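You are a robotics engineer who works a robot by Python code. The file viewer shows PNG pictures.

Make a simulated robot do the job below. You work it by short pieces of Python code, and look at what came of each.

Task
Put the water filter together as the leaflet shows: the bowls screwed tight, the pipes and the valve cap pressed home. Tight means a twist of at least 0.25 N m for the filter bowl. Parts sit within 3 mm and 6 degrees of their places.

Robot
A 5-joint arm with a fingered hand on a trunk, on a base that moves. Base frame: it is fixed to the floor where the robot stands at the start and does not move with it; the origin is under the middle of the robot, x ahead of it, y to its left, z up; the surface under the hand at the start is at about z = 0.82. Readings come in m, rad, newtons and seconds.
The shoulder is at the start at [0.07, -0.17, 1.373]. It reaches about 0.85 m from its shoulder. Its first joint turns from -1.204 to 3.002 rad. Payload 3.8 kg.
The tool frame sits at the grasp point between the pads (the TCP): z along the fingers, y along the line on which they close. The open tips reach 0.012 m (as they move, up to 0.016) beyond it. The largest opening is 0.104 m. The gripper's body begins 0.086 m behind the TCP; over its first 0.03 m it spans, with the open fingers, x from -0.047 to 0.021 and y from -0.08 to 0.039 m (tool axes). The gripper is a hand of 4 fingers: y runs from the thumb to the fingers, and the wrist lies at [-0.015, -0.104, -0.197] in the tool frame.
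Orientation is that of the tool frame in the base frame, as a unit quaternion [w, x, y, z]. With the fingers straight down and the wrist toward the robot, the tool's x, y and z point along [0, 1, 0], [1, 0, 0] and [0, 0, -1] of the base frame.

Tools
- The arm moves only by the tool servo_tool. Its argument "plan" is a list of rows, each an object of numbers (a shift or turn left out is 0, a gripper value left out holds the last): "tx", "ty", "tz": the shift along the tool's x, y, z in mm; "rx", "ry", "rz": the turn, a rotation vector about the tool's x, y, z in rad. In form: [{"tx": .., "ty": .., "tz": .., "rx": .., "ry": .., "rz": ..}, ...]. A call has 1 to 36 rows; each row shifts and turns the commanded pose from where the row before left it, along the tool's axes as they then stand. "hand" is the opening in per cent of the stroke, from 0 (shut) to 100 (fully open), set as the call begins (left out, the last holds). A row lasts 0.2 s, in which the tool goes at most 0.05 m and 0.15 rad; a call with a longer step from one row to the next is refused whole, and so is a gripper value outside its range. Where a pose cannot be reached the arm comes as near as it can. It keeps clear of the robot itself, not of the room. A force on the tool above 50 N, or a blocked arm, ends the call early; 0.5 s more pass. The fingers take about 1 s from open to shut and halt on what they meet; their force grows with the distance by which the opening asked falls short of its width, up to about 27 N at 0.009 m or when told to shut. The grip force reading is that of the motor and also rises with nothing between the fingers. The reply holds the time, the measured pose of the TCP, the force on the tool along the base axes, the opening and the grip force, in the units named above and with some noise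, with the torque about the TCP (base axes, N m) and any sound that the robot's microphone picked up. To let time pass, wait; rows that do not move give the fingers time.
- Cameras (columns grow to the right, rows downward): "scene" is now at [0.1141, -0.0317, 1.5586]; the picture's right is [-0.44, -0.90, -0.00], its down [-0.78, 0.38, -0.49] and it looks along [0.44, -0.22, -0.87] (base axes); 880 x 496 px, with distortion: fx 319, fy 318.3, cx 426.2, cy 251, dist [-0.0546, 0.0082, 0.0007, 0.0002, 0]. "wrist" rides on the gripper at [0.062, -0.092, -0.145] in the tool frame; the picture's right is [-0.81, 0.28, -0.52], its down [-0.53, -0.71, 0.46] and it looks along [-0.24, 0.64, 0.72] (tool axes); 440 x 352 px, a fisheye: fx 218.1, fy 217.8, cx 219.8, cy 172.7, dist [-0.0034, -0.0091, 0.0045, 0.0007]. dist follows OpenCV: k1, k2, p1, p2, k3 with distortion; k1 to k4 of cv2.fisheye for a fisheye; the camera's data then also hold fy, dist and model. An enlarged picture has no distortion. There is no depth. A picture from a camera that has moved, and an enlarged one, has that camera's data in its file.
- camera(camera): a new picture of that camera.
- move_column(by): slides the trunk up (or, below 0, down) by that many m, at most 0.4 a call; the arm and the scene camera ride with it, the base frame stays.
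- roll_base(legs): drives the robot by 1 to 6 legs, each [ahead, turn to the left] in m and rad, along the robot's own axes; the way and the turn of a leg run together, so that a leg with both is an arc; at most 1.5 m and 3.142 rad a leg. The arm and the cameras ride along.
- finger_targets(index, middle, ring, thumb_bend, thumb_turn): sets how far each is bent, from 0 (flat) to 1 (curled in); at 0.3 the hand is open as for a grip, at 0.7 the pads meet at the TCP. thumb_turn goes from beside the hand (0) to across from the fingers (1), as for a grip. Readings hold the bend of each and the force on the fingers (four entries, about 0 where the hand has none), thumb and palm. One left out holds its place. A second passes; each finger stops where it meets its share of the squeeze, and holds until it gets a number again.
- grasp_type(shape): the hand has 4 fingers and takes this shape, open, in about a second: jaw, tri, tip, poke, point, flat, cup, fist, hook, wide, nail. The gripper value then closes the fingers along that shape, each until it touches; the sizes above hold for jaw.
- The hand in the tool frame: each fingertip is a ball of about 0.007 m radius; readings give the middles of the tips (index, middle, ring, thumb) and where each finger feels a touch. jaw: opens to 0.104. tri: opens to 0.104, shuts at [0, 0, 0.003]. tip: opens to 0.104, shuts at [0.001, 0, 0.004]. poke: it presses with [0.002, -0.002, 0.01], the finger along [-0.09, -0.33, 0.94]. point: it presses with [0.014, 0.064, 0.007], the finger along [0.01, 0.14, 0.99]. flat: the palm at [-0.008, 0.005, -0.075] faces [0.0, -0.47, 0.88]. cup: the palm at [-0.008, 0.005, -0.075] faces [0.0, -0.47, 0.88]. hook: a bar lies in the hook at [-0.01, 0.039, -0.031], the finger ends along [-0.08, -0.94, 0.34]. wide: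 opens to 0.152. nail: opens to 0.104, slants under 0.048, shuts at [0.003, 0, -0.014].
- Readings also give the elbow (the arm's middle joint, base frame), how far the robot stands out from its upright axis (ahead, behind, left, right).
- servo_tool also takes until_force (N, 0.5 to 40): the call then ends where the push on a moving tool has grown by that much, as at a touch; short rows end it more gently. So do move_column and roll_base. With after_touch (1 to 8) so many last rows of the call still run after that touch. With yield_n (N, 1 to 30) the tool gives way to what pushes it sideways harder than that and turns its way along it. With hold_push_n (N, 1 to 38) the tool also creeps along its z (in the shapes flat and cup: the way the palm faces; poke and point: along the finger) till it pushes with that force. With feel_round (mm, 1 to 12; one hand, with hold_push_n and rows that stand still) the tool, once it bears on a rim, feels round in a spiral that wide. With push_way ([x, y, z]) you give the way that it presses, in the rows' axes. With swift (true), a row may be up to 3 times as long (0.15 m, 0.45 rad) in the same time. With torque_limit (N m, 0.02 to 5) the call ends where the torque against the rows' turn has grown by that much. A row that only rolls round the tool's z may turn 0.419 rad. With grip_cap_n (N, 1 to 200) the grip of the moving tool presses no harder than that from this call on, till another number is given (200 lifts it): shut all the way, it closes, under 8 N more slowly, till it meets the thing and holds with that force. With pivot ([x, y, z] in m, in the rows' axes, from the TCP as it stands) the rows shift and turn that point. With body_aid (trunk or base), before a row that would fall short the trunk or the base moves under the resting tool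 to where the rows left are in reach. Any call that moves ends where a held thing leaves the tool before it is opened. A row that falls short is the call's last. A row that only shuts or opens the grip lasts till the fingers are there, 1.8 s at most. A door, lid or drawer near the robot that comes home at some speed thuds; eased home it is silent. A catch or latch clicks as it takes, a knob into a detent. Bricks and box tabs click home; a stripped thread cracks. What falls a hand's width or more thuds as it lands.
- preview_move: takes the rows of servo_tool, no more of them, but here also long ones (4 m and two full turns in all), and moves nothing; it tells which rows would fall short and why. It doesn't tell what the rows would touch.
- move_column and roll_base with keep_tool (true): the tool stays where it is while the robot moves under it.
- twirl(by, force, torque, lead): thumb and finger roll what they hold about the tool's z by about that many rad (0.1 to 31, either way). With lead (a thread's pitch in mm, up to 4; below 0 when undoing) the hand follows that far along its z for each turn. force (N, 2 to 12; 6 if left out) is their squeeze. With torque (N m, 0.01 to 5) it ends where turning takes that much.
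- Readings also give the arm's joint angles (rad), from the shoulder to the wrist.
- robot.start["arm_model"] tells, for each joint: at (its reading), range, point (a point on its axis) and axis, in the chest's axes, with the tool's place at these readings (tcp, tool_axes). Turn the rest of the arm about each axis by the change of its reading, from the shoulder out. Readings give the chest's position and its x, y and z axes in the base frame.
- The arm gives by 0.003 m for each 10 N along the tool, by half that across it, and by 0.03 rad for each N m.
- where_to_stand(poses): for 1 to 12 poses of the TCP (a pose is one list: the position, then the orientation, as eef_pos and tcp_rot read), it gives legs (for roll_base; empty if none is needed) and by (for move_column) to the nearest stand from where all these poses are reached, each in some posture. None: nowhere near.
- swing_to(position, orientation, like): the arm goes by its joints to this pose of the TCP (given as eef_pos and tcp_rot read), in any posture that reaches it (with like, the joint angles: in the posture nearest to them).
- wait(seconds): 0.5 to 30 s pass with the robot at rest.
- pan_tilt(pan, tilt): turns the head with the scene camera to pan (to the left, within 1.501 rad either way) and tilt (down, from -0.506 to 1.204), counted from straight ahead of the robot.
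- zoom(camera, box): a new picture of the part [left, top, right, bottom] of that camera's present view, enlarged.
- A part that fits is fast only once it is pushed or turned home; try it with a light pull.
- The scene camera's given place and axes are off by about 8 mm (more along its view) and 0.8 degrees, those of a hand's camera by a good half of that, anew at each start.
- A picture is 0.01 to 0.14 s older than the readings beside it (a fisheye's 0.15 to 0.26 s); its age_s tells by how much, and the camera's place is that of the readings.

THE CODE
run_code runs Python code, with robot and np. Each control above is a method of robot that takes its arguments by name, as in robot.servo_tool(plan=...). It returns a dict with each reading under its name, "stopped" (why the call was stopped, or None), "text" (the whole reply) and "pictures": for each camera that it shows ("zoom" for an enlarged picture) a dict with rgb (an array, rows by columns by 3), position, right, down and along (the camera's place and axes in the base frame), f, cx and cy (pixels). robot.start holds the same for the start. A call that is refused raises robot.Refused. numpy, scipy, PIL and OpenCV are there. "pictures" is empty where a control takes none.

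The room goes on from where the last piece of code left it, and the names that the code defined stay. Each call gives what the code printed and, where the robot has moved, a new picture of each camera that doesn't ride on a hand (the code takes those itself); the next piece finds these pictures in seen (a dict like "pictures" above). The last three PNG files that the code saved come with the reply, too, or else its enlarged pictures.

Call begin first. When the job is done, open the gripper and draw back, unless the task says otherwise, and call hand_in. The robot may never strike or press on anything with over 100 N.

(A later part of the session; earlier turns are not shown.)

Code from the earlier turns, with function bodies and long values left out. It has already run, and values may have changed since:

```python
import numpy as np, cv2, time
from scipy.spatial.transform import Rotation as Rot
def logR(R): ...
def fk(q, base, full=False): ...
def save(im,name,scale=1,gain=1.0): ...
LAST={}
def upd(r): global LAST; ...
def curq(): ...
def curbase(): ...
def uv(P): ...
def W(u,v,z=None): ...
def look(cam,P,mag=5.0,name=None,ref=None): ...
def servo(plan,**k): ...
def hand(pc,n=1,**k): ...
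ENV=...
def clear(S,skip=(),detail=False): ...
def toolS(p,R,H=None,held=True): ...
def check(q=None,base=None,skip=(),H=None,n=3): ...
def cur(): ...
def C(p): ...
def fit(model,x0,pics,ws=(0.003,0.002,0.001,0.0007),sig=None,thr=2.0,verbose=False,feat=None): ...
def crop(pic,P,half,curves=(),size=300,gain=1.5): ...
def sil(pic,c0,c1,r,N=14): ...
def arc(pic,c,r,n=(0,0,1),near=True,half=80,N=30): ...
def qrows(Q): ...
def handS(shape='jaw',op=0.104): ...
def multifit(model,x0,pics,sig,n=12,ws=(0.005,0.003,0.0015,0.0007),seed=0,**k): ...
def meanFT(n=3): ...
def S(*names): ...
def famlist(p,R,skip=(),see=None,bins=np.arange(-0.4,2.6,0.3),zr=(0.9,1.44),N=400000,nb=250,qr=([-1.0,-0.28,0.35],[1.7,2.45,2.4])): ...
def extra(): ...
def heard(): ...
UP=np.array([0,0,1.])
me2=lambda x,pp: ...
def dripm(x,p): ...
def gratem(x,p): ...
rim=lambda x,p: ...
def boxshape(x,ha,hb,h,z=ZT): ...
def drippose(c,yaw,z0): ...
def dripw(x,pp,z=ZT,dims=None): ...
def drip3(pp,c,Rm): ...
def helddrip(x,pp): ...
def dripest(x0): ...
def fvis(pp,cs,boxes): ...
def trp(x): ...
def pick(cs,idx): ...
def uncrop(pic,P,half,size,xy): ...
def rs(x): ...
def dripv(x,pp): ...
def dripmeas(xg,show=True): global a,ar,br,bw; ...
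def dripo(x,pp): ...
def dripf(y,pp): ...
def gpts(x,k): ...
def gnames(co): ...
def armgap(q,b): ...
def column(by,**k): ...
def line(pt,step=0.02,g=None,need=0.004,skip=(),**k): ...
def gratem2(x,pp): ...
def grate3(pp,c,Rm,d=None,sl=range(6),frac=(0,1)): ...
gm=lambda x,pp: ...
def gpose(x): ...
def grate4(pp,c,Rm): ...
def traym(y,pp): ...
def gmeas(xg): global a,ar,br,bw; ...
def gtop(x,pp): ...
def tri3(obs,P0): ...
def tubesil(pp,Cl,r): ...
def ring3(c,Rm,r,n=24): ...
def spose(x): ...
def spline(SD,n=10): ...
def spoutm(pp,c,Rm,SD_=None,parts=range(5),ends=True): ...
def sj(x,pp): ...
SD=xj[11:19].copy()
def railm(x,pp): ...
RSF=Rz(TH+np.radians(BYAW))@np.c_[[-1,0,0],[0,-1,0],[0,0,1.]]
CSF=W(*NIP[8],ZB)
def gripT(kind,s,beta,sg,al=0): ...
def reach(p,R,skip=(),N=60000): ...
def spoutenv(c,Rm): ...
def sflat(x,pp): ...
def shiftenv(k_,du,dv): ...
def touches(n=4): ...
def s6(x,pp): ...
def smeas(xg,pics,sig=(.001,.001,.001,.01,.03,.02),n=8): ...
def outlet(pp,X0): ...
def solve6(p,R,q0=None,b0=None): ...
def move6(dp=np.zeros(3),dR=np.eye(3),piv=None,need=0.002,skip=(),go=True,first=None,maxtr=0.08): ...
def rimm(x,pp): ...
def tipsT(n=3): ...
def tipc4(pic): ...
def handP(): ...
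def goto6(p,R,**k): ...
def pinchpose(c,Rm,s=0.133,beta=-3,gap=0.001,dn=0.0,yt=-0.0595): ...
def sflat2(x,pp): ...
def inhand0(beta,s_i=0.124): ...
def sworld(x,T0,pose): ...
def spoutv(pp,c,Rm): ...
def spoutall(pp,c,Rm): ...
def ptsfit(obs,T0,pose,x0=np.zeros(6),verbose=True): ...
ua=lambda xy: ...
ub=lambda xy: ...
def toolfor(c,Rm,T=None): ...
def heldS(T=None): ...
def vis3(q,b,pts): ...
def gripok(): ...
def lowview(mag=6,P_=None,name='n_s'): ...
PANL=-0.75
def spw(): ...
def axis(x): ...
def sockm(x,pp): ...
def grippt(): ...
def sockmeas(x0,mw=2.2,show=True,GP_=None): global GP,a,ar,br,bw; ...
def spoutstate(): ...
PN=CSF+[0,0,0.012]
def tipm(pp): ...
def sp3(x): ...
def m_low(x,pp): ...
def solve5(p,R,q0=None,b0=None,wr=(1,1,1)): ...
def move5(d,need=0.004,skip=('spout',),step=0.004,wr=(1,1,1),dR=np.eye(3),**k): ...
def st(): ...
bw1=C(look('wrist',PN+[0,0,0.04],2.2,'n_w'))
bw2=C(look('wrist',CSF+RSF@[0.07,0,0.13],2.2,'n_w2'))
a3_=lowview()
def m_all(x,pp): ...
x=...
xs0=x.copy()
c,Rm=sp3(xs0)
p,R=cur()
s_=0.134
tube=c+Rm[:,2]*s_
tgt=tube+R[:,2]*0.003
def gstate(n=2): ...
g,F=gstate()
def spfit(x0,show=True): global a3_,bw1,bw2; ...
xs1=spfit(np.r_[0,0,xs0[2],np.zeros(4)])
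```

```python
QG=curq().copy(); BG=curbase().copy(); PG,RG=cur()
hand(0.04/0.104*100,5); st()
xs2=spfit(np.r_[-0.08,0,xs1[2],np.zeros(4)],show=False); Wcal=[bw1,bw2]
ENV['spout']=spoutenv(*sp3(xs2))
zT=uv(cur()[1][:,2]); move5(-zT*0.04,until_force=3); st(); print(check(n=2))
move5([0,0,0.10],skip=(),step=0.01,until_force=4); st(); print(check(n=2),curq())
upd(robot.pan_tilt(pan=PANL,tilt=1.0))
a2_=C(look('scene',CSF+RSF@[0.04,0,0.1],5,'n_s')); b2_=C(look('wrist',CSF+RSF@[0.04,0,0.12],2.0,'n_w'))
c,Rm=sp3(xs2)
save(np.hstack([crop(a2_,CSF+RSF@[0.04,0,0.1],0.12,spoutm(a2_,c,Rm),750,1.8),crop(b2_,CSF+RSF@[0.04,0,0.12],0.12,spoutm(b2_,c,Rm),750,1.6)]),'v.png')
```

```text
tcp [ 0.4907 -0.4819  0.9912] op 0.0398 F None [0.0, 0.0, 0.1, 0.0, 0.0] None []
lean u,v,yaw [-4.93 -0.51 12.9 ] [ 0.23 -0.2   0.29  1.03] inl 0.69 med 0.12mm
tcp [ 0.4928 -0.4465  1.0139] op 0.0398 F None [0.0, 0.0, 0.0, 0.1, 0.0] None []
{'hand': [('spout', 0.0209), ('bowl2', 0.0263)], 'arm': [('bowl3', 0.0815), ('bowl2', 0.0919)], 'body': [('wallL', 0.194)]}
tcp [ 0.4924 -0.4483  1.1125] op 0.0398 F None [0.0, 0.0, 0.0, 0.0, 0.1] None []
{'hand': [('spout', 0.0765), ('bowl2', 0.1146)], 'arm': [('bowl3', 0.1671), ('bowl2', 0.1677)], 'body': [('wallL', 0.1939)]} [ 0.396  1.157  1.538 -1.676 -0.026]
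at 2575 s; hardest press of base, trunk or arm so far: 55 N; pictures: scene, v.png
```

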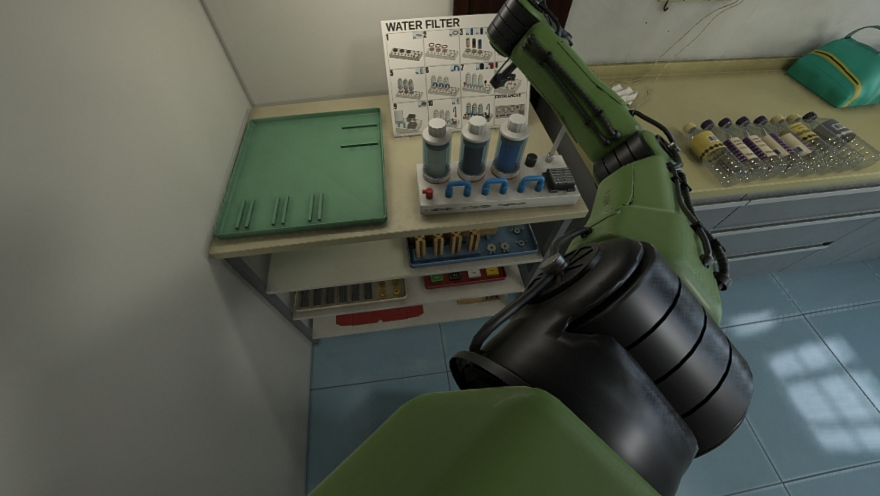

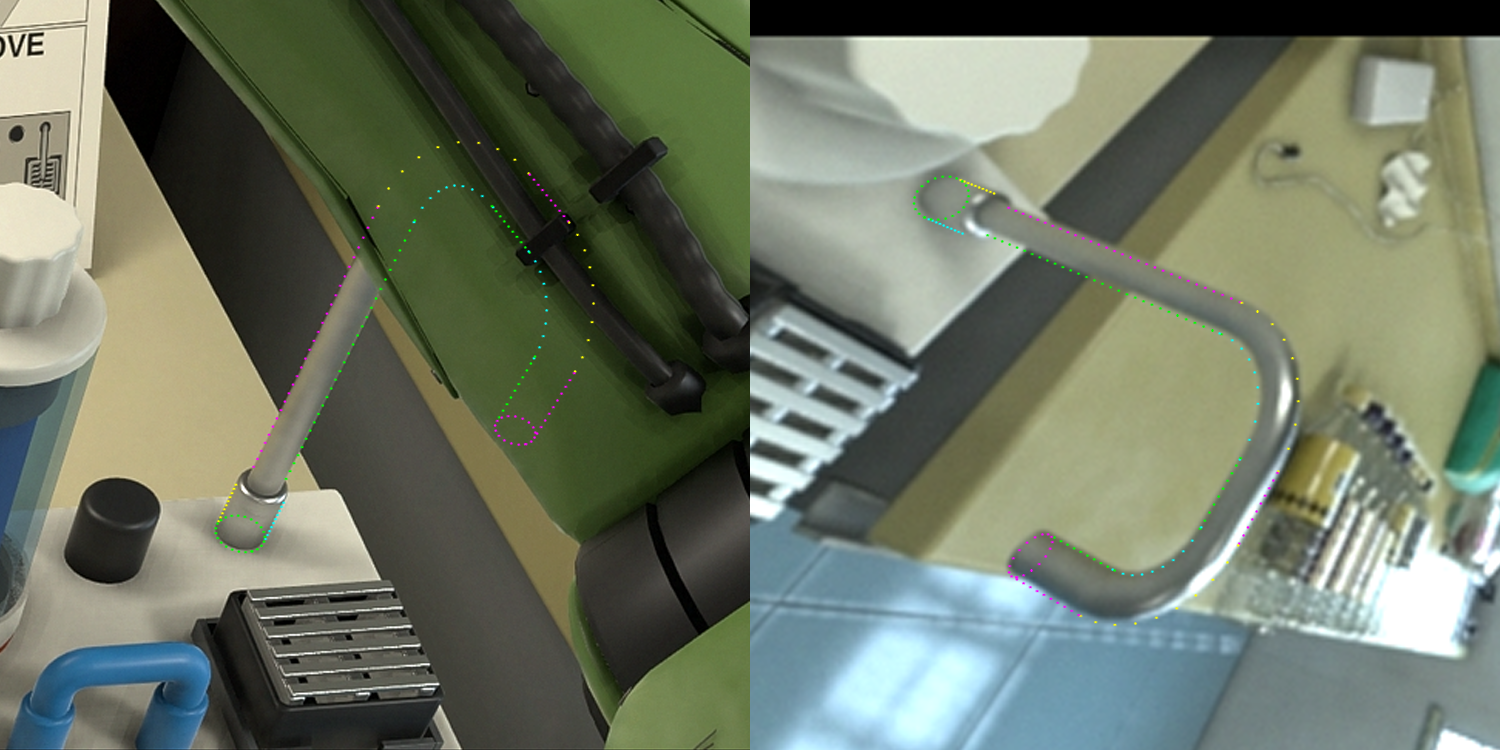

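```python
def m_hi(x,pp):
    c,Rm=sp3(x)
    if pp['cam']=='wrist':
        c=c+W(0.8,0.6,0)*x[5]+W(0.4,-0.55,0.73)*x[6]
        return spoutm(pp,c,Rm,ends=False)+[ring3(c+Rm@[SD[4],0,SD[6]],Rm,SD[0],18)]
    return sil(pp,c+Rm[:,2]*0.002,c+Rm[:,2]*0.019,SD[1],14)+sil(pp,c+Rm[:,2]*0.027,c+Rm[:,2]*0.10,SD[0],20)+[arc(pp,c,SD[1],near=True,half=80,N=30)]
for sd in range(2):
    x=multifit(m_hi,xs2*[1,1,1,1,1,0,0],[a2_,b2_],[.015,.015,.06,.001,.001,.001,.001],n=10,ws=(0.004,0.002,0.001),seed=sd); print('lean u,v,yaw',np.degrees(x[:3]).round(2),(x[3:]*1e3).round(2),fit.info)
xs3=x
save(np.hstack([crop(a2_,CSF+RSF@[0.0,0,0.06],0.07,m_hi(x,a2_),750,1.8),crop(b2_,CSF+RSF@[0.04,0,0.12],0.10,m_hi(x,b2_),750,1.6)]),'v.png')
```

```text
lean u,v,yaw [-5.   -0.82 11.53] [ 0.66 -0.26  0.91  0.37] inl 0.78 med 0.15mm
lean u,v,yaw [-5.   -0.82 11.53] [ 0.66 -0.26  0.91  0.37] inl 0.78 med 0.15mm
at 2575 s; hardest press of base, trunk or arm so far: 55 N; pictures: v.png
```

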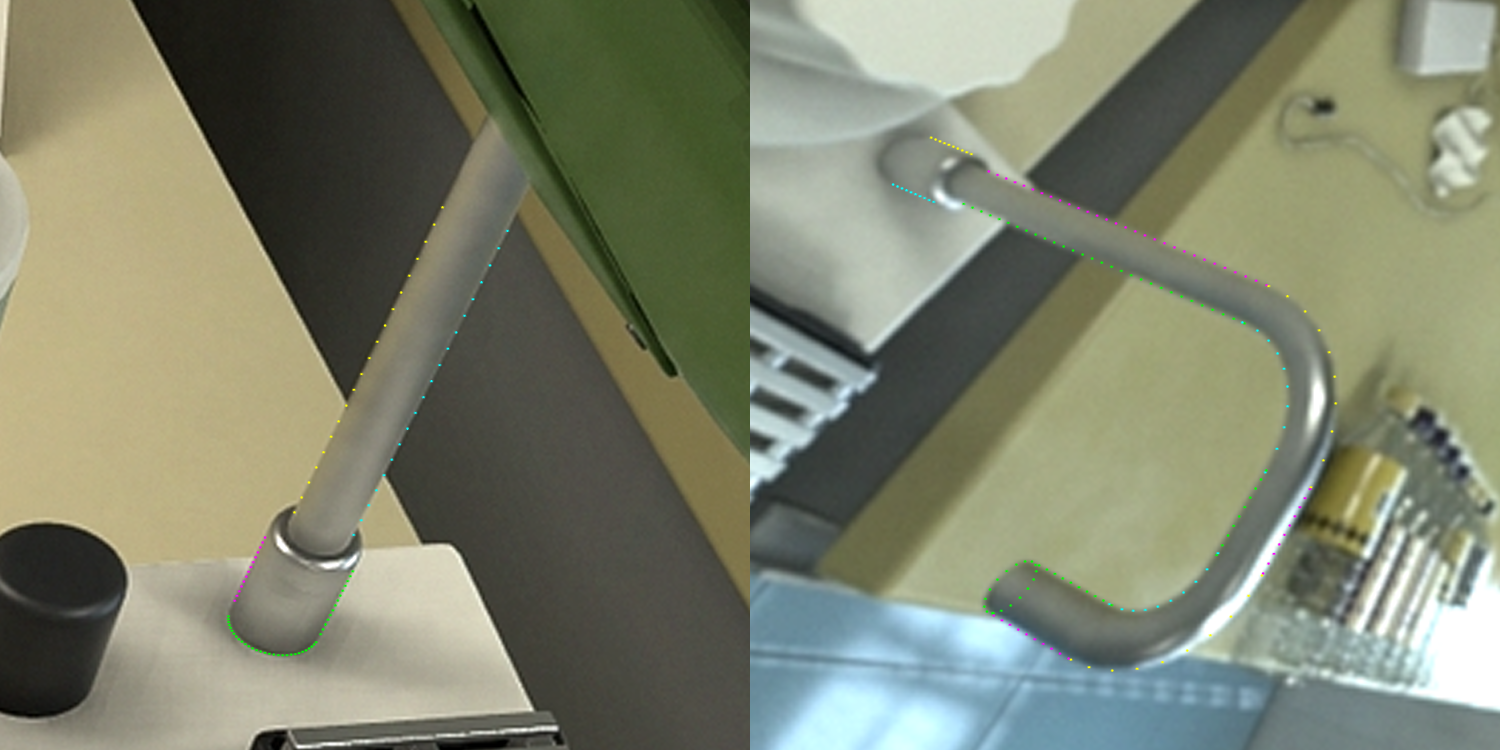

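```python
ENV['spout']=spoutenv(*sp3(xs3))
pG,RGf=fk(QG,BG); print(uv(RGf.T).round(3),uv(PG-pG))
def Ruv(ru,rv_,rz): return Rot.from_rotvec(W(*np.radians([ru,rv_,rz]))).as_matrix()
Hc=handS('tri',0.04)
for dtr in (0,0.04,0.08):
    b=BG.copy(); b[3]+=dtr
    for yw in (10,6,0,-6,-10):
        q,res=solve5(pG,Ruv(0,0,yw)@RGf,QG,b,wr=(0.01,10,10)); P_,R_=fk(q,b); c=check(q,b,('spout',),H=Hc,n=2)
        print(dtr,yw,q.round(2),np.degrees(uv(logR(R_@RGf.T))).round(1),'tilt %.0f'%np.degrees(np.arcsin(-R_[2,2])),c['hand'],c['arm'][0],'sp',clear(toolS(P_,R_,Hc),[k for k in ENV if k!='spout'],1))
```

```text
[[ 0.029  0.523 -0.852]
 [ 0.999 -0.051  0.002]
 [-0.043 -0.851 -0.524]] [-0.0003 -0.0026 -0.0026]
0 10 [-0.11  1.24  1.52 -1.31  0.3 ] [-6.9  0.6 10. ] tilt 25 [('bowl2', 0.0062), ('cap1', 0.0417)] ('bowl2', 0.0607) sp [('spout', 0.0002)]
0 6 [-0.03  1.19  1.49 -1.35  0.28] [-4.2  0.2  6. ] tilt 27 [('bowl2', 0.01), ('cap1', 0.0465)] ('bowl2', 0.0592) sp [('spout', 0.0006)]
0 0 [ 0.1   1.14  1.42 -1.42  0.25] [0. 0. 0.] tilt 32 [('bowl2', 0.0159), ('bowl3', 0.0403)] ('bowl2', 0.0595) sp [('spout', 0.0008)]
0 -6 [ 0.22  1.09  1.35 -1.48  0.22] [ 4.3  0.2 -6. ] tilt 36 [('bowl2', 0.0235), ('bowl3', 0.0315)] ('bowl2', 0.0632) sp [('spout', 0.0008)]
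0 -10 [ 0.3   1.07  1.29 -1.52  0.21] [  7.4   0.6 -10. ] tilt 39 [('bowl3', 0.026), ('bowl2', 0.0289)] ('bowl2', 0.0677) sp [('spout', 0.0006)]
0.04 10 [-0.11  1.18  1.46 -1.22  0.34] [-1.9  0.2 10. ] tilt 30 [('bowl2', 0.0151), ('cap1', 0.0497)] ('bowl2', 0.0684) sp [('spout', 0.0002)]
0.04 6 [-0.03  1.14  1.43 -1.27  0.32] [ 0.2 -0.   6. ] tilt 32 [('bowl2', 0.0179), ('cap1', 0.0536)] ('bowl2', 0.0666) sp [('spout', 0.0006)]
0.04 0 [ 0.09  1.09  1.36 -1.34  0.29] [3.5 0.  0. ] tilt 35 [('bowl2', 0.0224), ('bowl3', 0.0465)] ('bowl2', 0.0662) sp [('spout', 0.0008)]
0.04 -6 [ 0.2   1.05  1.29 -1.4   0.27] [ 7.1  0.4 -6. ] tilt 39 [('bowl2', 0.0286), ('bowl3', 0.0364)] ('bowl2', 0.069) sp [('spout', 0.0008)]
0.04 -10 [ 0.28  1.03  1.22 -1.44  0.26] [  9.7   0.8 -10. ] tilt 41 [('bowl3', 0.032), ('bowl2', 0.0325)] ('bowl2', 0.0727) sp [('spout', 0.0006)]
0.08 10 [-0.09  1.11  1.39 -1.12  0.38] [ 3.1 -0.3 10. ] tilt 35 [('bowl2', 0.024), ('cap1', 0.0568)] ('bowl2', 0.0766) sp [('spout', 0.0002)]
0.08 6 [-0.02  1.08  1.35 -1.18  0.35] [ 4.6 -0.2  6. ] tilt 36 [('bowl2', 0.0259), ('cap1', 0.06)] ('bowl2', 0.0744) sp [('spout', 0.0006)]
0.08 0 [ 0.09  1.04  1.29 -1.25  0.33] [7.2 0.  0. ] tilt 39 [('bowl2', 0.0293), ('bowl3', 0.0542)] ('bowl2', 0.0734) sp [('spout', 0.0008)]
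0.08 -6 [ 0.19  1.    1.21 -1.31  0.31] [10.2  0.5 -6. ] tilt 42 [('bowl2', 0.0342), ('bowl3', 0.0431)] ('bowl2', 0.0755) sp [('spout', 0.0008)]
0.08 -10 [ 0.27  0.98  1.15 -1.35  0.29] [ 12.3   1.1 -10. ] tilt 44 [('bowl2', 0.0366), ('bowl3', 0.0395)] ('bowl2', 0.0787) sp [('spout', 0.0006)]
at 2575 s; hardest press of base, trunk or arm so far: 55 N; pictures: none, as the robot has not moved
```

```python
HS=Hc; column(0.02); b=curbase(); off=PG-pG
c,Rm=sp3(xs3*[1,1,1,0.5,0.5,0,0]); s_=0.131; tube=c+Rm[:,2]*s_
q1,res=solve5(tube-off,Ruv(0,0,7)@RGf,QG,b,wr=(0.01,10,10)); _,R1=fk(q1,b)
pT=tube+R1[:,2]*0.003+R1[:,1]*0.001-off
q1,res=solve5(pT,R1,q1,b,wr=(0.01,10,10)); _,R1=fk(q1,b)
qs=[]
for d in (0.04,0.03,0.02,0.01,0.0):
    q_,res=solve5(pT-R1[:,2]*d,R1,q1,b); qs.append(q_); print(d,q_.round(2),res.round(2),check(q_,b,(),n=2))
Q=[curq()+(qs[0]-curq())*t for t in np.linspace(0,1,12)]
print(min((check(q_,b,(),n=1)['hand'][0][::-1] for q_ in Q)),min((check(q_,b,(),n=1)['arm'][0][::-1] for q_ in Q)))
```

```text
0.04 [-0.04  1.17  1.6  -1.43  0.28] [-0.   -0.    0.    0.02  0.01  0.01] {'hand': [('bowl2', 0.0172), ('spout', 0.0204)], 'arm': [('bowl3', 0.0837), ('bowl2', 0.0916)], 'body': [('wallL', 0.1948)]}
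0.03 [-0.06  1.18  1.58 -1.41  0.3 ] [-0.   -0.    0.    0.01  0.01  0.01] {'hand': [('spout', 0.0142), ('bowl2', 0.0153)], 'arm': [('bowl3', 0.0802), ('bowl2', 0.0843)], 'body': [('wallL', 0.1948)]}
0.02 [-0.08  1.19  1.56 -1.38  0.32] [-0.   -0.    0.    0.01  0.    0.  ] {'hand': [('spout', 0.0097), ('bowl2', 0.0121)], 'arm': [('bowl2', 0.0773), ('bowl3', 0.0774)], 'body': [('wallL', 0.1948)]}
0.01 [-0.1   1.2   1.53 -1.35  0.34] [-0. -0.  0.  0.  0.  0.] {'hand': [('bowl2', 0.0095), ('spout', 0.0102)], 'arm': [('bowl2', 0.0707), ('bowl3', 0.0754)], 'body': [('wallL', 0.1948)]}
0.0 [-0.12  1.2   1.51 -1.33  0.36] [0. 0. 0. 0. 0. 0.] {'hand': [('spout', 0.0082), ('bowl2', 0.0097)], 'arm': [('bowl2', 0.0645), ('bowl3', 0.0742)], 'body': [('wallL', 0.1948)]}
(0.0172, 'bowl2') (0.0837, 'bowl3')
at 2576 s; hardest press of base, trunk or arm so far: 55 N; pictures: scene
```

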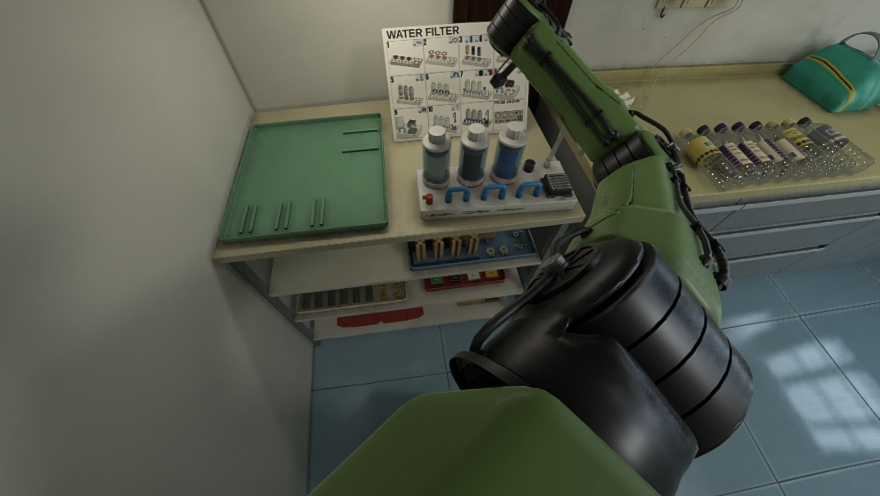

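```python
column(0.015); b=curbase()
q1,res=solve5(pT,R1,q1,b,wr=(0.01,10,10)); _,R1=fk(q1,b); qs=[]
for d in (0.04,0.03,0.02,0.01,0.0):
    q_,res=solve5(pT-R1[:,2]*d,R1,q1,b); qs.append(q_)
print(check(qs[-1],b,(),n=2))
Q=[curq()+(qs[0]-curq())*t for t in np.linspace(0,1,12)]
r=servo(qrows(Q)+[{}],until_force=3); print(r['stopped']); st()
if not r['stopped']:
    r=servo(qrows([curq()]+qs[1:])+[{}],until_force=2); print(r['stopped']); st()
    p,R=cur(); print('tube in tool',(R.T@(tube-p)*1e3).round(1))
    xs4=spfit(xs3*[1,1,1,1,1,0,0])
```

```text
{'hand': [('spout', 0.007), ('bowl2', 0.0133)], 'arm': [('bowl2', 0.0677), ('bowl3', 0.0792)], 'body': [('wallL', 0.1949)]}
None
tcp [ 0.4774 -0.448   1.0099] op 0.0398 F None [0.0, 0.0, 0.0, 0.0, 0.1] None []
None
tcp [ 0.4806 -0.4844  0.9894] op 0.0398 F None [0.0, 0.0, 0.1, 0.1, 0.1] None []
tube in tool [ 1.4 -0.9 -1.8]
lean u,v,yaw [-4.93 -0.94 12.49] [ 0.58 -0.29 -0.82 -0.03] inl 0.66 med 0.12mm
at 2586 s; hardest press of base, trunk or arm so far: 55 N; pictures: scene, v.png
```

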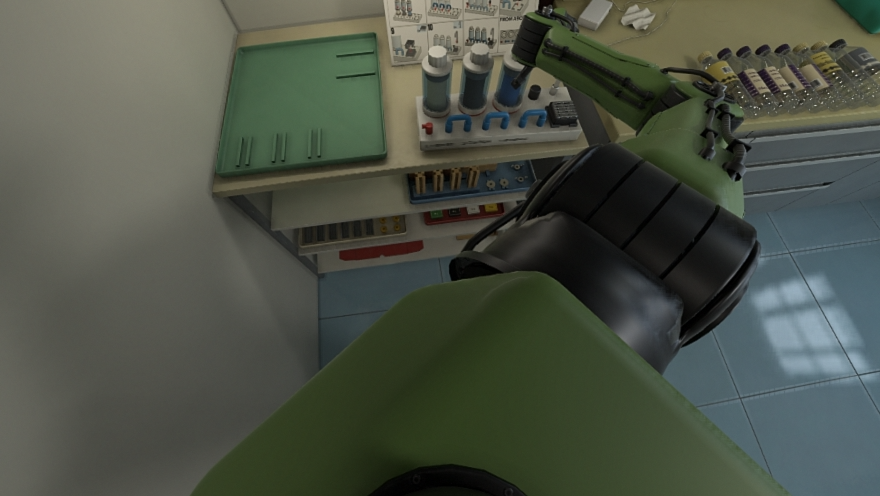

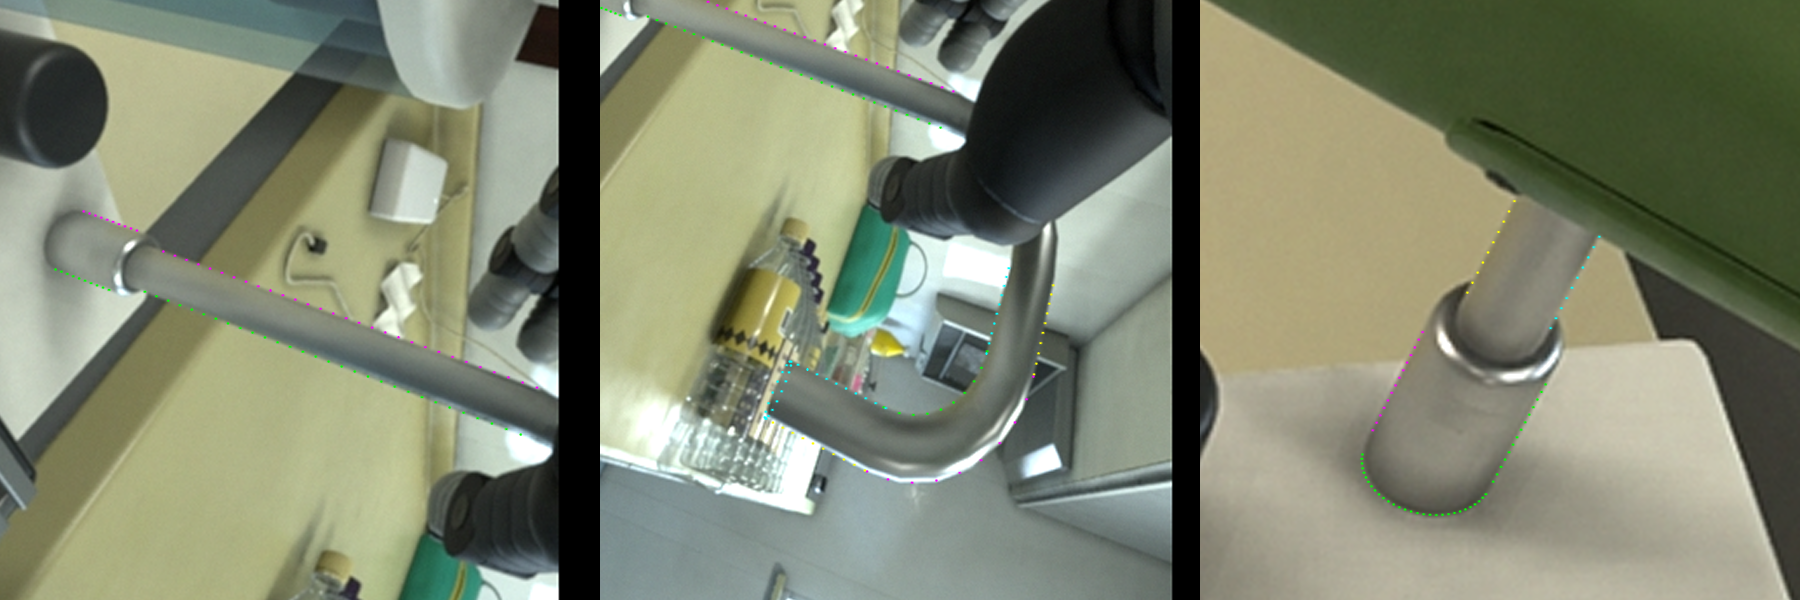

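```python
move5(uv(cur()[1][:,2])*0.002,until_force=3)
servo([{}]*6,hand=0,grip_cap_n=4); g,F=gstate()
move5([-g[0],-g[1],0.0005],until_force=3); g,F=gstate()
servo([{}]*4,hand=0,grip_cap_n=10); g,F=gstate()
xs5=spfit(np.r_[0,0,xs4[2],np.zeros(4)])
```

```text
grip off [-11.1  -2.8 125.4] lean [-5.1 -1.3] F [ 0.1 -0.   0.4] [3.4, 0.1, 0.0, 0.0, 3.0] [[10.1, 3.5, 2.4], None, None, [1.3, -8.4, -0.7]] []
grip off [  0.3   0.6 124.7] lean [0.1 0.3] F [ 0.1 -0.   0. ] [2.5, 0.1, 0.0, 0.0, 2.6] [[9.6, 4.1, 2.7], None, None, [2.6, -7.0, -1.4]] []
grip off [ -1.2   3.5 127.5] lean [-0.5  1.6] F [-0.  -0.9 -0. ] [2.2, 0.0, 0.1, 0.1, 2.2] [[9.9, 1.9, -4.5], None, None, [1.6, -6.6, -7.5]] []
lean u,v,yaw [-0.23  5.04 17.98] [-0.33 -0.79  0.81  1.01] inl 0.68 med 0.11mm
at 2595 s; hardest press of base, trunk or arm so far: 55 N; pictures: scene, v.png
```

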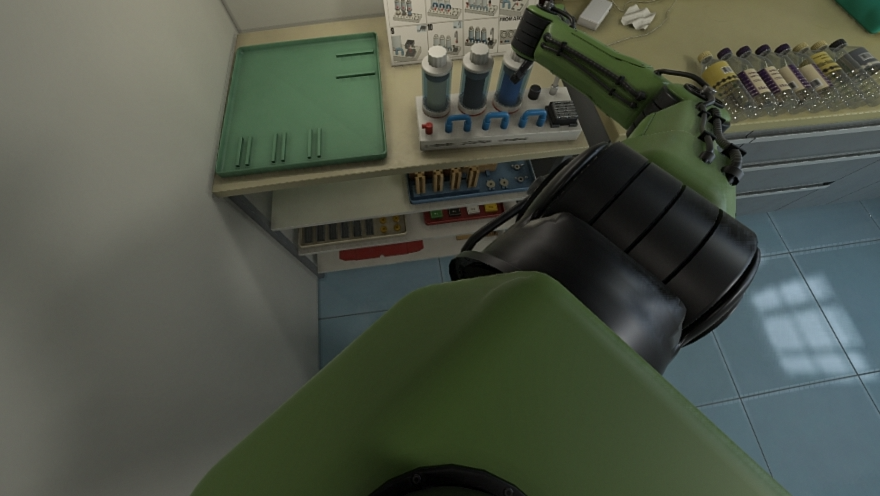

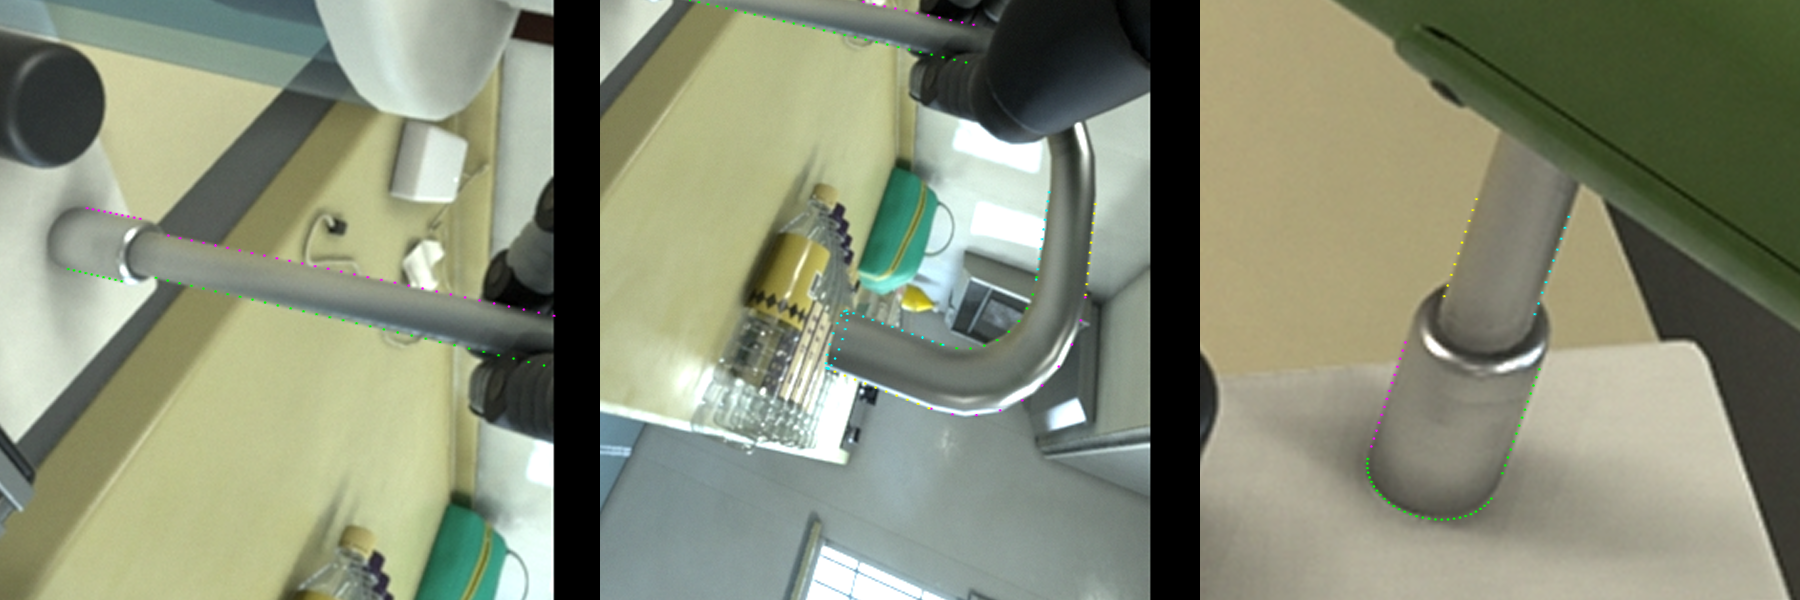

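```python
servo([{}]*2,hand=0,grip_cap_n=3)
move5([0.001,-0.008,0],until_force=3); g,F=gstate(1)
def yaw5(deg,piv,need=0.004):
    q0=curq(); b0=curbase(); pf,Rf=fk(q0,b0); pm=cur()[0]; pl=Rf.T@(piv-pm); pv=pf+Rf@pl; n=int(np.ceil(abs(deg)/1.5)); Q=[q0]
    for i in range(1,n+1):
        q=Q[-1]; R_=fk(q,b0)[1]
        for it in range(3):
            q,res=solve5(pv-R_@pl,Ruv(0,0,deg*i/n)@Rf,q,b0,wr=(0.01,10,10)); R_=fk(q,b0)[1]
        c=check(q,b0,('spout',),n=1); Q.append(q)
        if np.abs(res[:3]).max()>0.5 or c['hand'][0][1]<need or c['arm'][0][1]<0.015: raise RuntimeError('yaw5 refused %s %s'%(res,c))
    print('rot',np.degrees(uv(logR(R_@Rf.T))).round(1),c)
    r=servo(qrows(Q)+[{}],until_force=3)
    if r['stopped']: print('STOPPED',r['stopped'])
yaw5(-14,CSF+[0,0,0.128]); g,F=gstate(1)
xs6=spfit(np.r_[0,0,np.radians(4),np.zeros(4)])
```

```text
Traceback (most recent call last):
  File "code405", line 2, in <module>
    move5([0.001,-0.008,0],until_force=3); g,F=gstate(1)
                                               ~~~~~~^^^
  File "code398", line 5, in gstate
    P_.append(np.mean([p+R@(np.array(t_[0])-[0,0.0057,0]),p+R@(np.array(t_[3])+[0,0.0057,0])],0))
                                                               ~~~~~~~~~~~~~~~^~~~~~~~~~~~~
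TypeError: unsupported operand type(s) for +: 'NoneType' and 'float'
at 2598 s; hardest press of base, trunk or arm so far: 55 N; pictures: scene
```

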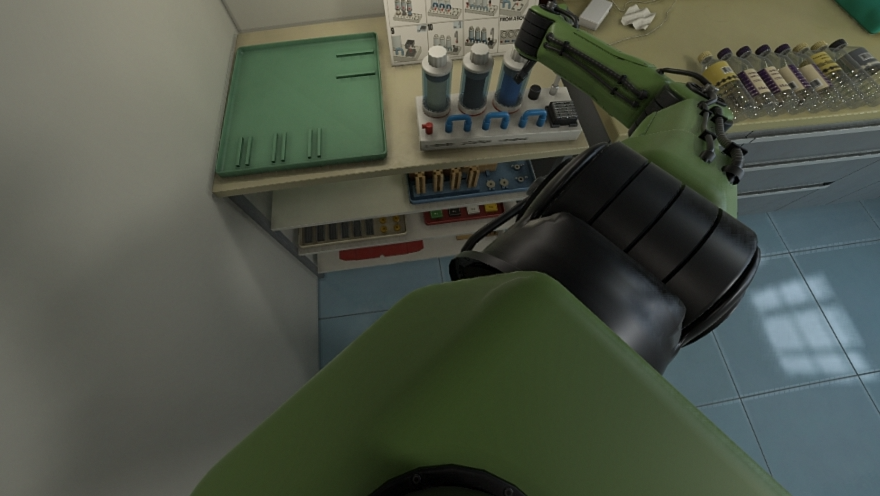

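```python
st(); touches(1)
xs6=spfit(np.r_[-0.02,0.05,np.radians(15),np.zeros(4)])
```

```text
tcp [ 0.4936 -0.49    0.9897] op 0.0 F None [0.9, 0.1, 0.0, 0.0, 0.1] [[0.0079, 0.001, -0.0033], None, None, None] []
touch [[8.6, 0.1, -3.6], [nan, nan, nan], [nan, nan, nan], [nan, nan, nan]] ff [0.9 0.  0.  0.1 0.1] op 0.0
tips [[8.2, 3.5, 3.8], [-9.2, 4.1, 3.0], [-25.0, -6.1, -60.6], [0.1, -6.5, 2.5]]
lean u,v,yaw [ 0.87  1.93 13.13] [-0.11 -0.47  0.38 -0.3 ] inl 0.65 med 0.13mm
at 2598 s; hardest press of base, trunk or arm so far: 55 N; pictures: scene, v.png
```

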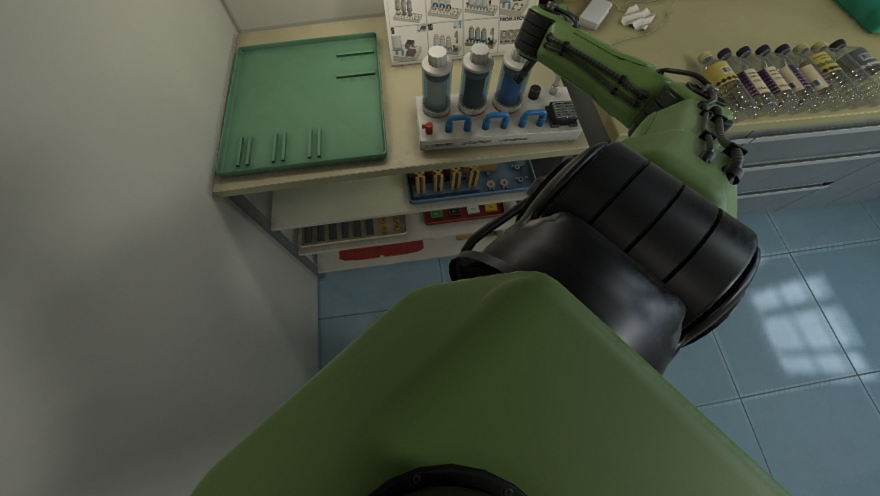

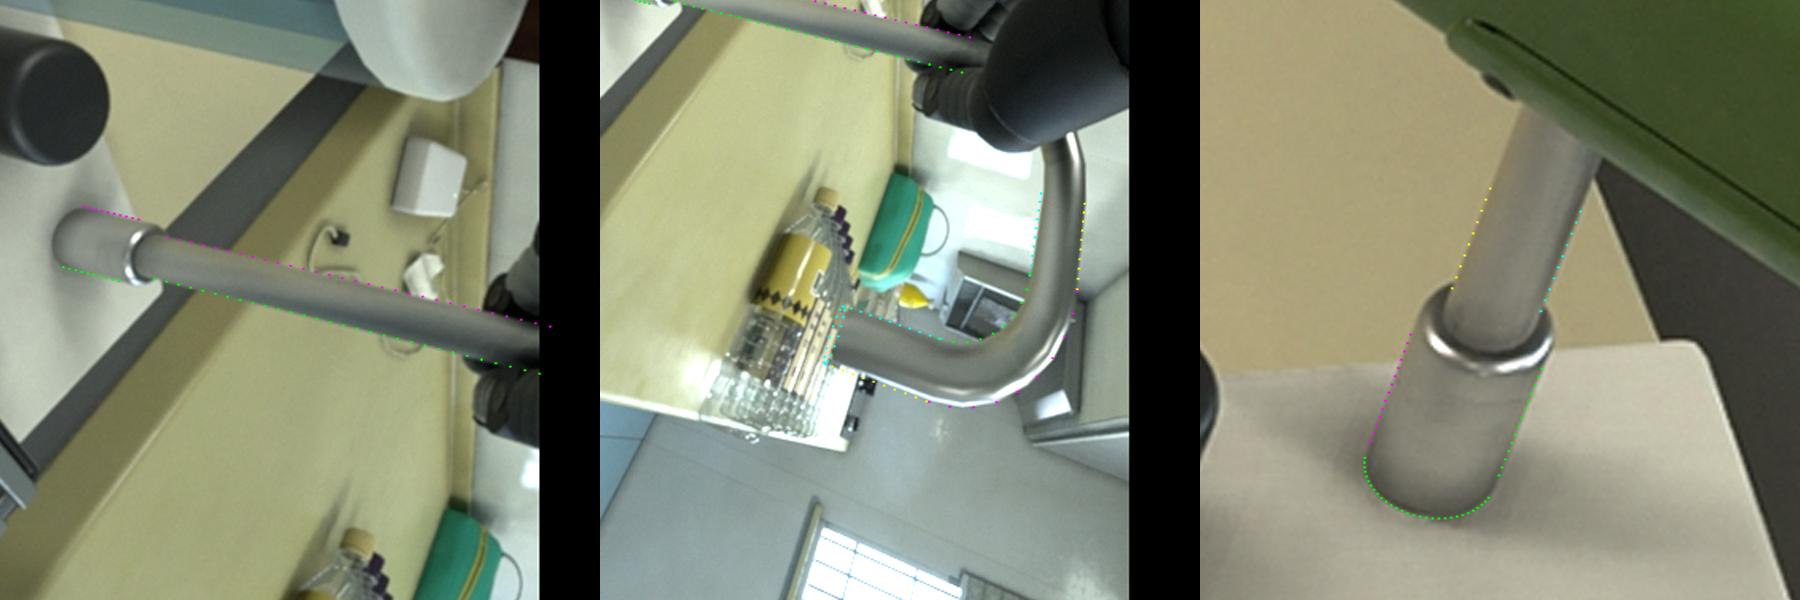

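```python
hand(0.044/0.104*100,5); st()
xs7=spfit(np.r_[-0.08,0,xs6[2],np.zeros(4)],show=False)
ENV['spout']=spoutenv(*sp3(xs7))
zT=uv(cur()[1][:,2]); move5(-zT*0.05,until_force=3); st(); print(check(n=2))
move5([0,0,0.10],skip=(),step=0.01,until_force=4); st(); print(check(n=2),curq())
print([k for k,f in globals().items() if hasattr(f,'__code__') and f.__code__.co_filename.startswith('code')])
```

```text
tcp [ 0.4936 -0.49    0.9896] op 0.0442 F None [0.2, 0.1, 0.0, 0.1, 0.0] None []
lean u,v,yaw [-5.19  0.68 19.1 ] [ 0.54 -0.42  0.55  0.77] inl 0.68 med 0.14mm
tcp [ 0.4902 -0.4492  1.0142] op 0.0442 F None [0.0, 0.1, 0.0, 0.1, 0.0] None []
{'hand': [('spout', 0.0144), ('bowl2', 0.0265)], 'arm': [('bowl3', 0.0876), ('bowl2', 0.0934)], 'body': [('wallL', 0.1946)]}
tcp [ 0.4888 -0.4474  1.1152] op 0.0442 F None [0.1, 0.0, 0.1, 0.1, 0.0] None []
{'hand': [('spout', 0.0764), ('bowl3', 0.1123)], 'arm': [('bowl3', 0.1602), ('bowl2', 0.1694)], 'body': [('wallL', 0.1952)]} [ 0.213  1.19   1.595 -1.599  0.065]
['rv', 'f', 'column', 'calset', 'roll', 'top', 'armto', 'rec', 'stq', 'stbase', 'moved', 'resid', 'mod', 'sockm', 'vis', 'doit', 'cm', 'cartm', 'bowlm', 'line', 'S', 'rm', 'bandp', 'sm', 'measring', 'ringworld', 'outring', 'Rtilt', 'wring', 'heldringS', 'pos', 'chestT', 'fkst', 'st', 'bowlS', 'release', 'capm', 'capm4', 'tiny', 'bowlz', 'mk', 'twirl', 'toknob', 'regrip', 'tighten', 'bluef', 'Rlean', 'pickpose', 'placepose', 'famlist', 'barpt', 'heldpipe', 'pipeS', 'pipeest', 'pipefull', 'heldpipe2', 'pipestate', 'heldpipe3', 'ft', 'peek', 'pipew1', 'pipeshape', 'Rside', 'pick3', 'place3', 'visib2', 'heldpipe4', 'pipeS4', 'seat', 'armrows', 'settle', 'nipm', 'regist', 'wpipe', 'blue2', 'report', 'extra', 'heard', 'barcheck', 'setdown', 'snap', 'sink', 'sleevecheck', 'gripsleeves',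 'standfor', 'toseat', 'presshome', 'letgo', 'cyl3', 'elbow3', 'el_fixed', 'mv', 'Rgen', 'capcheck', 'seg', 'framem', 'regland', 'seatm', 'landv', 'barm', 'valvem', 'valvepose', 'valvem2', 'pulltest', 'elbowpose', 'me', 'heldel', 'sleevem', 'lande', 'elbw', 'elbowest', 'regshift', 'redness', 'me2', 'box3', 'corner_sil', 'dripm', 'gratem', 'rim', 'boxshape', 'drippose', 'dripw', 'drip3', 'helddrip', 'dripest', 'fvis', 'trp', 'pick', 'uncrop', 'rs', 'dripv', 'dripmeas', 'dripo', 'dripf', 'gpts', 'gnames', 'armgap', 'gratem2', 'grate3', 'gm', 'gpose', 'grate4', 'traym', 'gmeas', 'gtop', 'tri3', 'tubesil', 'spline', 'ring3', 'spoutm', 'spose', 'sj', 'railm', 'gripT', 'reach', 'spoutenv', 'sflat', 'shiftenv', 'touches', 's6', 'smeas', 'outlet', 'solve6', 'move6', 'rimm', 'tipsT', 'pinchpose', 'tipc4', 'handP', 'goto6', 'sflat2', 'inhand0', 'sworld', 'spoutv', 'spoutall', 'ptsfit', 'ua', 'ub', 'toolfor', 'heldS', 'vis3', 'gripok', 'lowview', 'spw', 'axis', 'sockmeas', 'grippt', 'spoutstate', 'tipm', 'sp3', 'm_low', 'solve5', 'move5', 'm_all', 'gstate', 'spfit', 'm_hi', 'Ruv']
at 2608 s; hardest press of base, trunk or arm so far: 55 N; pictures: scene, 3390_zoom.png, 3392_zoom.png, 3394_zoom.png
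```

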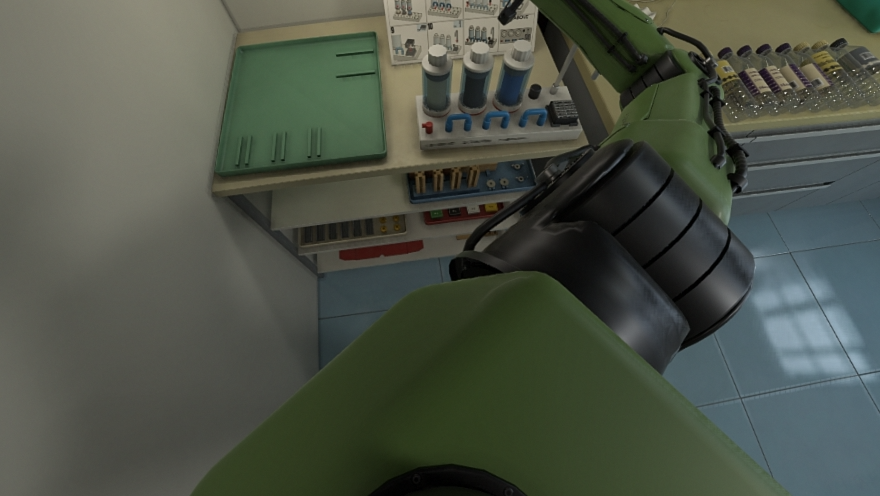

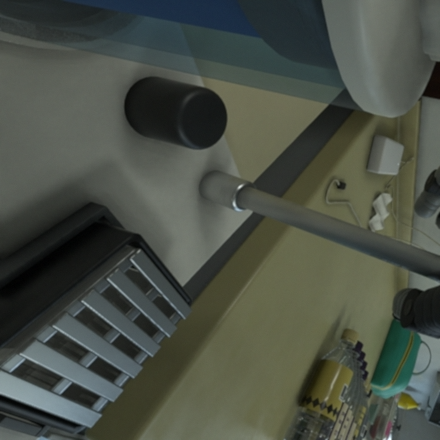

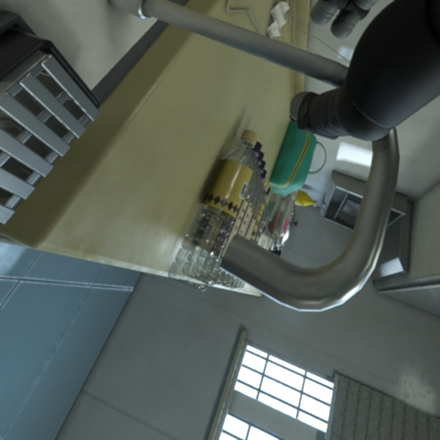

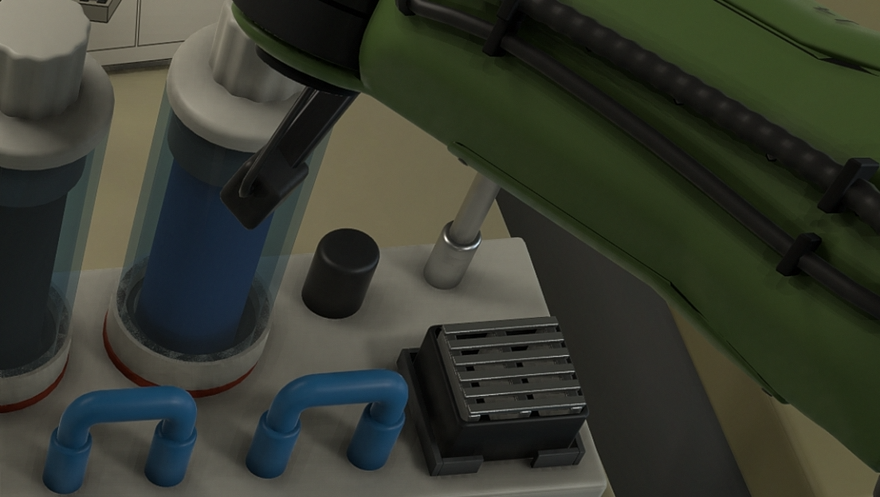

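```python
def Rhor(az,dip=0):
    z=W(np.cos(np.radians(az))*np.cos(np.radians(dip)),np.sin(np.radians(az))*np.cos(np.radians(dip)),-np.sin(np.radians(dip))); y=np.cross(z,UP); y/=np.linalg.norm(y); return np.c_[np.cross(y,z),y,z]
print(ENV['counter'],ENV['table'],ENV['cabinet']); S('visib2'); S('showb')
FAM={}
for az in (45,65,85):
    R=Rhor(az); p=CSF+[0,0,0.10]+W(-0.009,0,0)-R[:,2]*0.003
    print('az',az,clear(toolS(p,R,Hc),(),3))
    FAM[az]=famlist(p,R,skip=(),see=CSF+[0,0,0.03],zr=(0.75,1.44),nb=120)
```

```text
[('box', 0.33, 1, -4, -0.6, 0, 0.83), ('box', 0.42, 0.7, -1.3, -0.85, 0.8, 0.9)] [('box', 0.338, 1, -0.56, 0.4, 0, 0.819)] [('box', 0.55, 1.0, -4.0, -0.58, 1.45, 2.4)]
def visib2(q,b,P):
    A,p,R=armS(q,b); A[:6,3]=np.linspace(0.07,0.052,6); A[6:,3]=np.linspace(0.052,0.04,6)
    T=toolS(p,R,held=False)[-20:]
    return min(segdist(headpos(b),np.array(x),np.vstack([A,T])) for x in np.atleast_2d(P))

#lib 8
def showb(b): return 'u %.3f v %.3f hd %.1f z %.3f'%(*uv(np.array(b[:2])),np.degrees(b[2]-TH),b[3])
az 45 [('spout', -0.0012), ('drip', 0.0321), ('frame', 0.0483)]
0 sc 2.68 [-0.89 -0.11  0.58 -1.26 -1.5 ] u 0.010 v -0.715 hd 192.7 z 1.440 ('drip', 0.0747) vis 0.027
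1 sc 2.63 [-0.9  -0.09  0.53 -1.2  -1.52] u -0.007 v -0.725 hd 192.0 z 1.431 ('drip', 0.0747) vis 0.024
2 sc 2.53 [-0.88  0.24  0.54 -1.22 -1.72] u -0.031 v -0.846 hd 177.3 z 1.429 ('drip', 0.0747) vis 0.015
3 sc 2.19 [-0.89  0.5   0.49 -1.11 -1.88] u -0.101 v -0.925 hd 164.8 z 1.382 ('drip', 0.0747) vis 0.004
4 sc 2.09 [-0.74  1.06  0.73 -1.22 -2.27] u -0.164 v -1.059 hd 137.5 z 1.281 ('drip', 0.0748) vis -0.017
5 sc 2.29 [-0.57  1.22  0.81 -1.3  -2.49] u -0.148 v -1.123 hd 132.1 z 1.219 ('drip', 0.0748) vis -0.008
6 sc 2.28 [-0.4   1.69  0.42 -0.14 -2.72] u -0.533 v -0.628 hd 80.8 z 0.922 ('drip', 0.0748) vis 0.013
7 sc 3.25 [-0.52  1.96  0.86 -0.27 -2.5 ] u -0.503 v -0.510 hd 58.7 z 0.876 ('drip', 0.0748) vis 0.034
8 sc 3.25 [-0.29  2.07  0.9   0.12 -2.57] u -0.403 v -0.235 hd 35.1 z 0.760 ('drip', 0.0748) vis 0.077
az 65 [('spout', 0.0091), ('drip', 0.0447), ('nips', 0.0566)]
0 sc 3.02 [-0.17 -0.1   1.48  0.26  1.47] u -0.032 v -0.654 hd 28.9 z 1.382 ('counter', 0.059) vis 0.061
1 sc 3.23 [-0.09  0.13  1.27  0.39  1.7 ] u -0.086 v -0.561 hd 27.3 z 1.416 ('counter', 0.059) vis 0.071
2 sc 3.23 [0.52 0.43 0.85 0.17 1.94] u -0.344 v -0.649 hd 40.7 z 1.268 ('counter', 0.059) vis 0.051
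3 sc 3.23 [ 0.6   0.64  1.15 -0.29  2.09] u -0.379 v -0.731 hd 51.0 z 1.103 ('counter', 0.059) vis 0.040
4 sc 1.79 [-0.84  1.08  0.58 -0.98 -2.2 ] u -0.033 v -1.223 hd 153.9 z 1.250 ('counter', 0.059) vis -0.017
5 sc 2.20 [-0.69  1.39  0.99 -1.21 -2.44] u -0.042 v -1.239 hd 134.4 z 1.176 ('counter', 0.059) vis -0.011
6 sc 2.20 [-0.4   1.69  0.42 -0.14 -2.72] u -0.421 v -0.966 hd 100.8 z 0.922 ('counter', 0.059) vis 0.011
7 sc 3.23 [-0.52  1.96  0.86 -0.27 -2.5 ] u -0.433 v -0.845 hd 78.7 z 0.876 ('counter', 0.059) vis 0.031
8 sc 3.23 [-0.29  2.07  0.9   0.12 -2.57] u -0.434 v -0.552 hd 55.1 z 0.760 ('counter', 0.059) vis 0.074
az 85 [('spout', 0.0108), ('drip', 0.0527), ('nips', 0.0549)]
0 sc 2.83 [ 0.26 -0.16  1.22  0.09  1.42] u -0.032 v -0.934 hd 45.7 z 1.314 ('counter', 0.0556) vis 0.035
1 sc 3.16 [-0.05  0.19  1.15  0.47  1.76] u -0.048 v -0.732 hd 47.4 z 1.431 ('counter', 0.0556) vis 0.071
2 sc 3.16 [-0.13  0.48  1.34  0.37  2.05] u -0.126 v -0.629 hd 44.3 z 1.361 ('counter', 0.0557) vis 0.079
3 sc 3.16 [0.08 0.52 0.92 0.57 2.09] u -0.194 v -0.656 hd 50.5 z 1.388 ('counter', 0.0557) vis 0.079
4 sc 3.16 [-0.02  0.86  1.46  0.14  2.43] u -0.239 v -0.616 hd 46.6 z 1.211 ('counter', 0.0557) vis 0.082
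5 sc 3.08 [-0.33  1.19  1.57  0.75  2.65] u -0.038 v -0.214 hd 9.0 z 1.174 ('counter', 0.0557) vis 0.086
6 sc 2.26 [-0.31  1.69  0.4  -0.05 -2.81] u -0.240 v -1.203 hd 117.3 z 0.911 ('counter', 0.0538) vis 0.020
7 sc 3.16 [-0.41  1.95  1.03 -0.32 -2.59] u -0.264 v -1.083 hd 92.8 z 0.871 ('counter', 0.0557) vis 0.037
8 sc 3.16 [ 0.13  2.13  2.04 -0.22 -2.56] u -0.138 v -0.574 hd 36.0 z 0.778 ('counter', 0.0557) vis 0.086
at 2608 s; hardest press of base, trunk or arm so far: 55 N; pictures: none, as the robot has not moved
```

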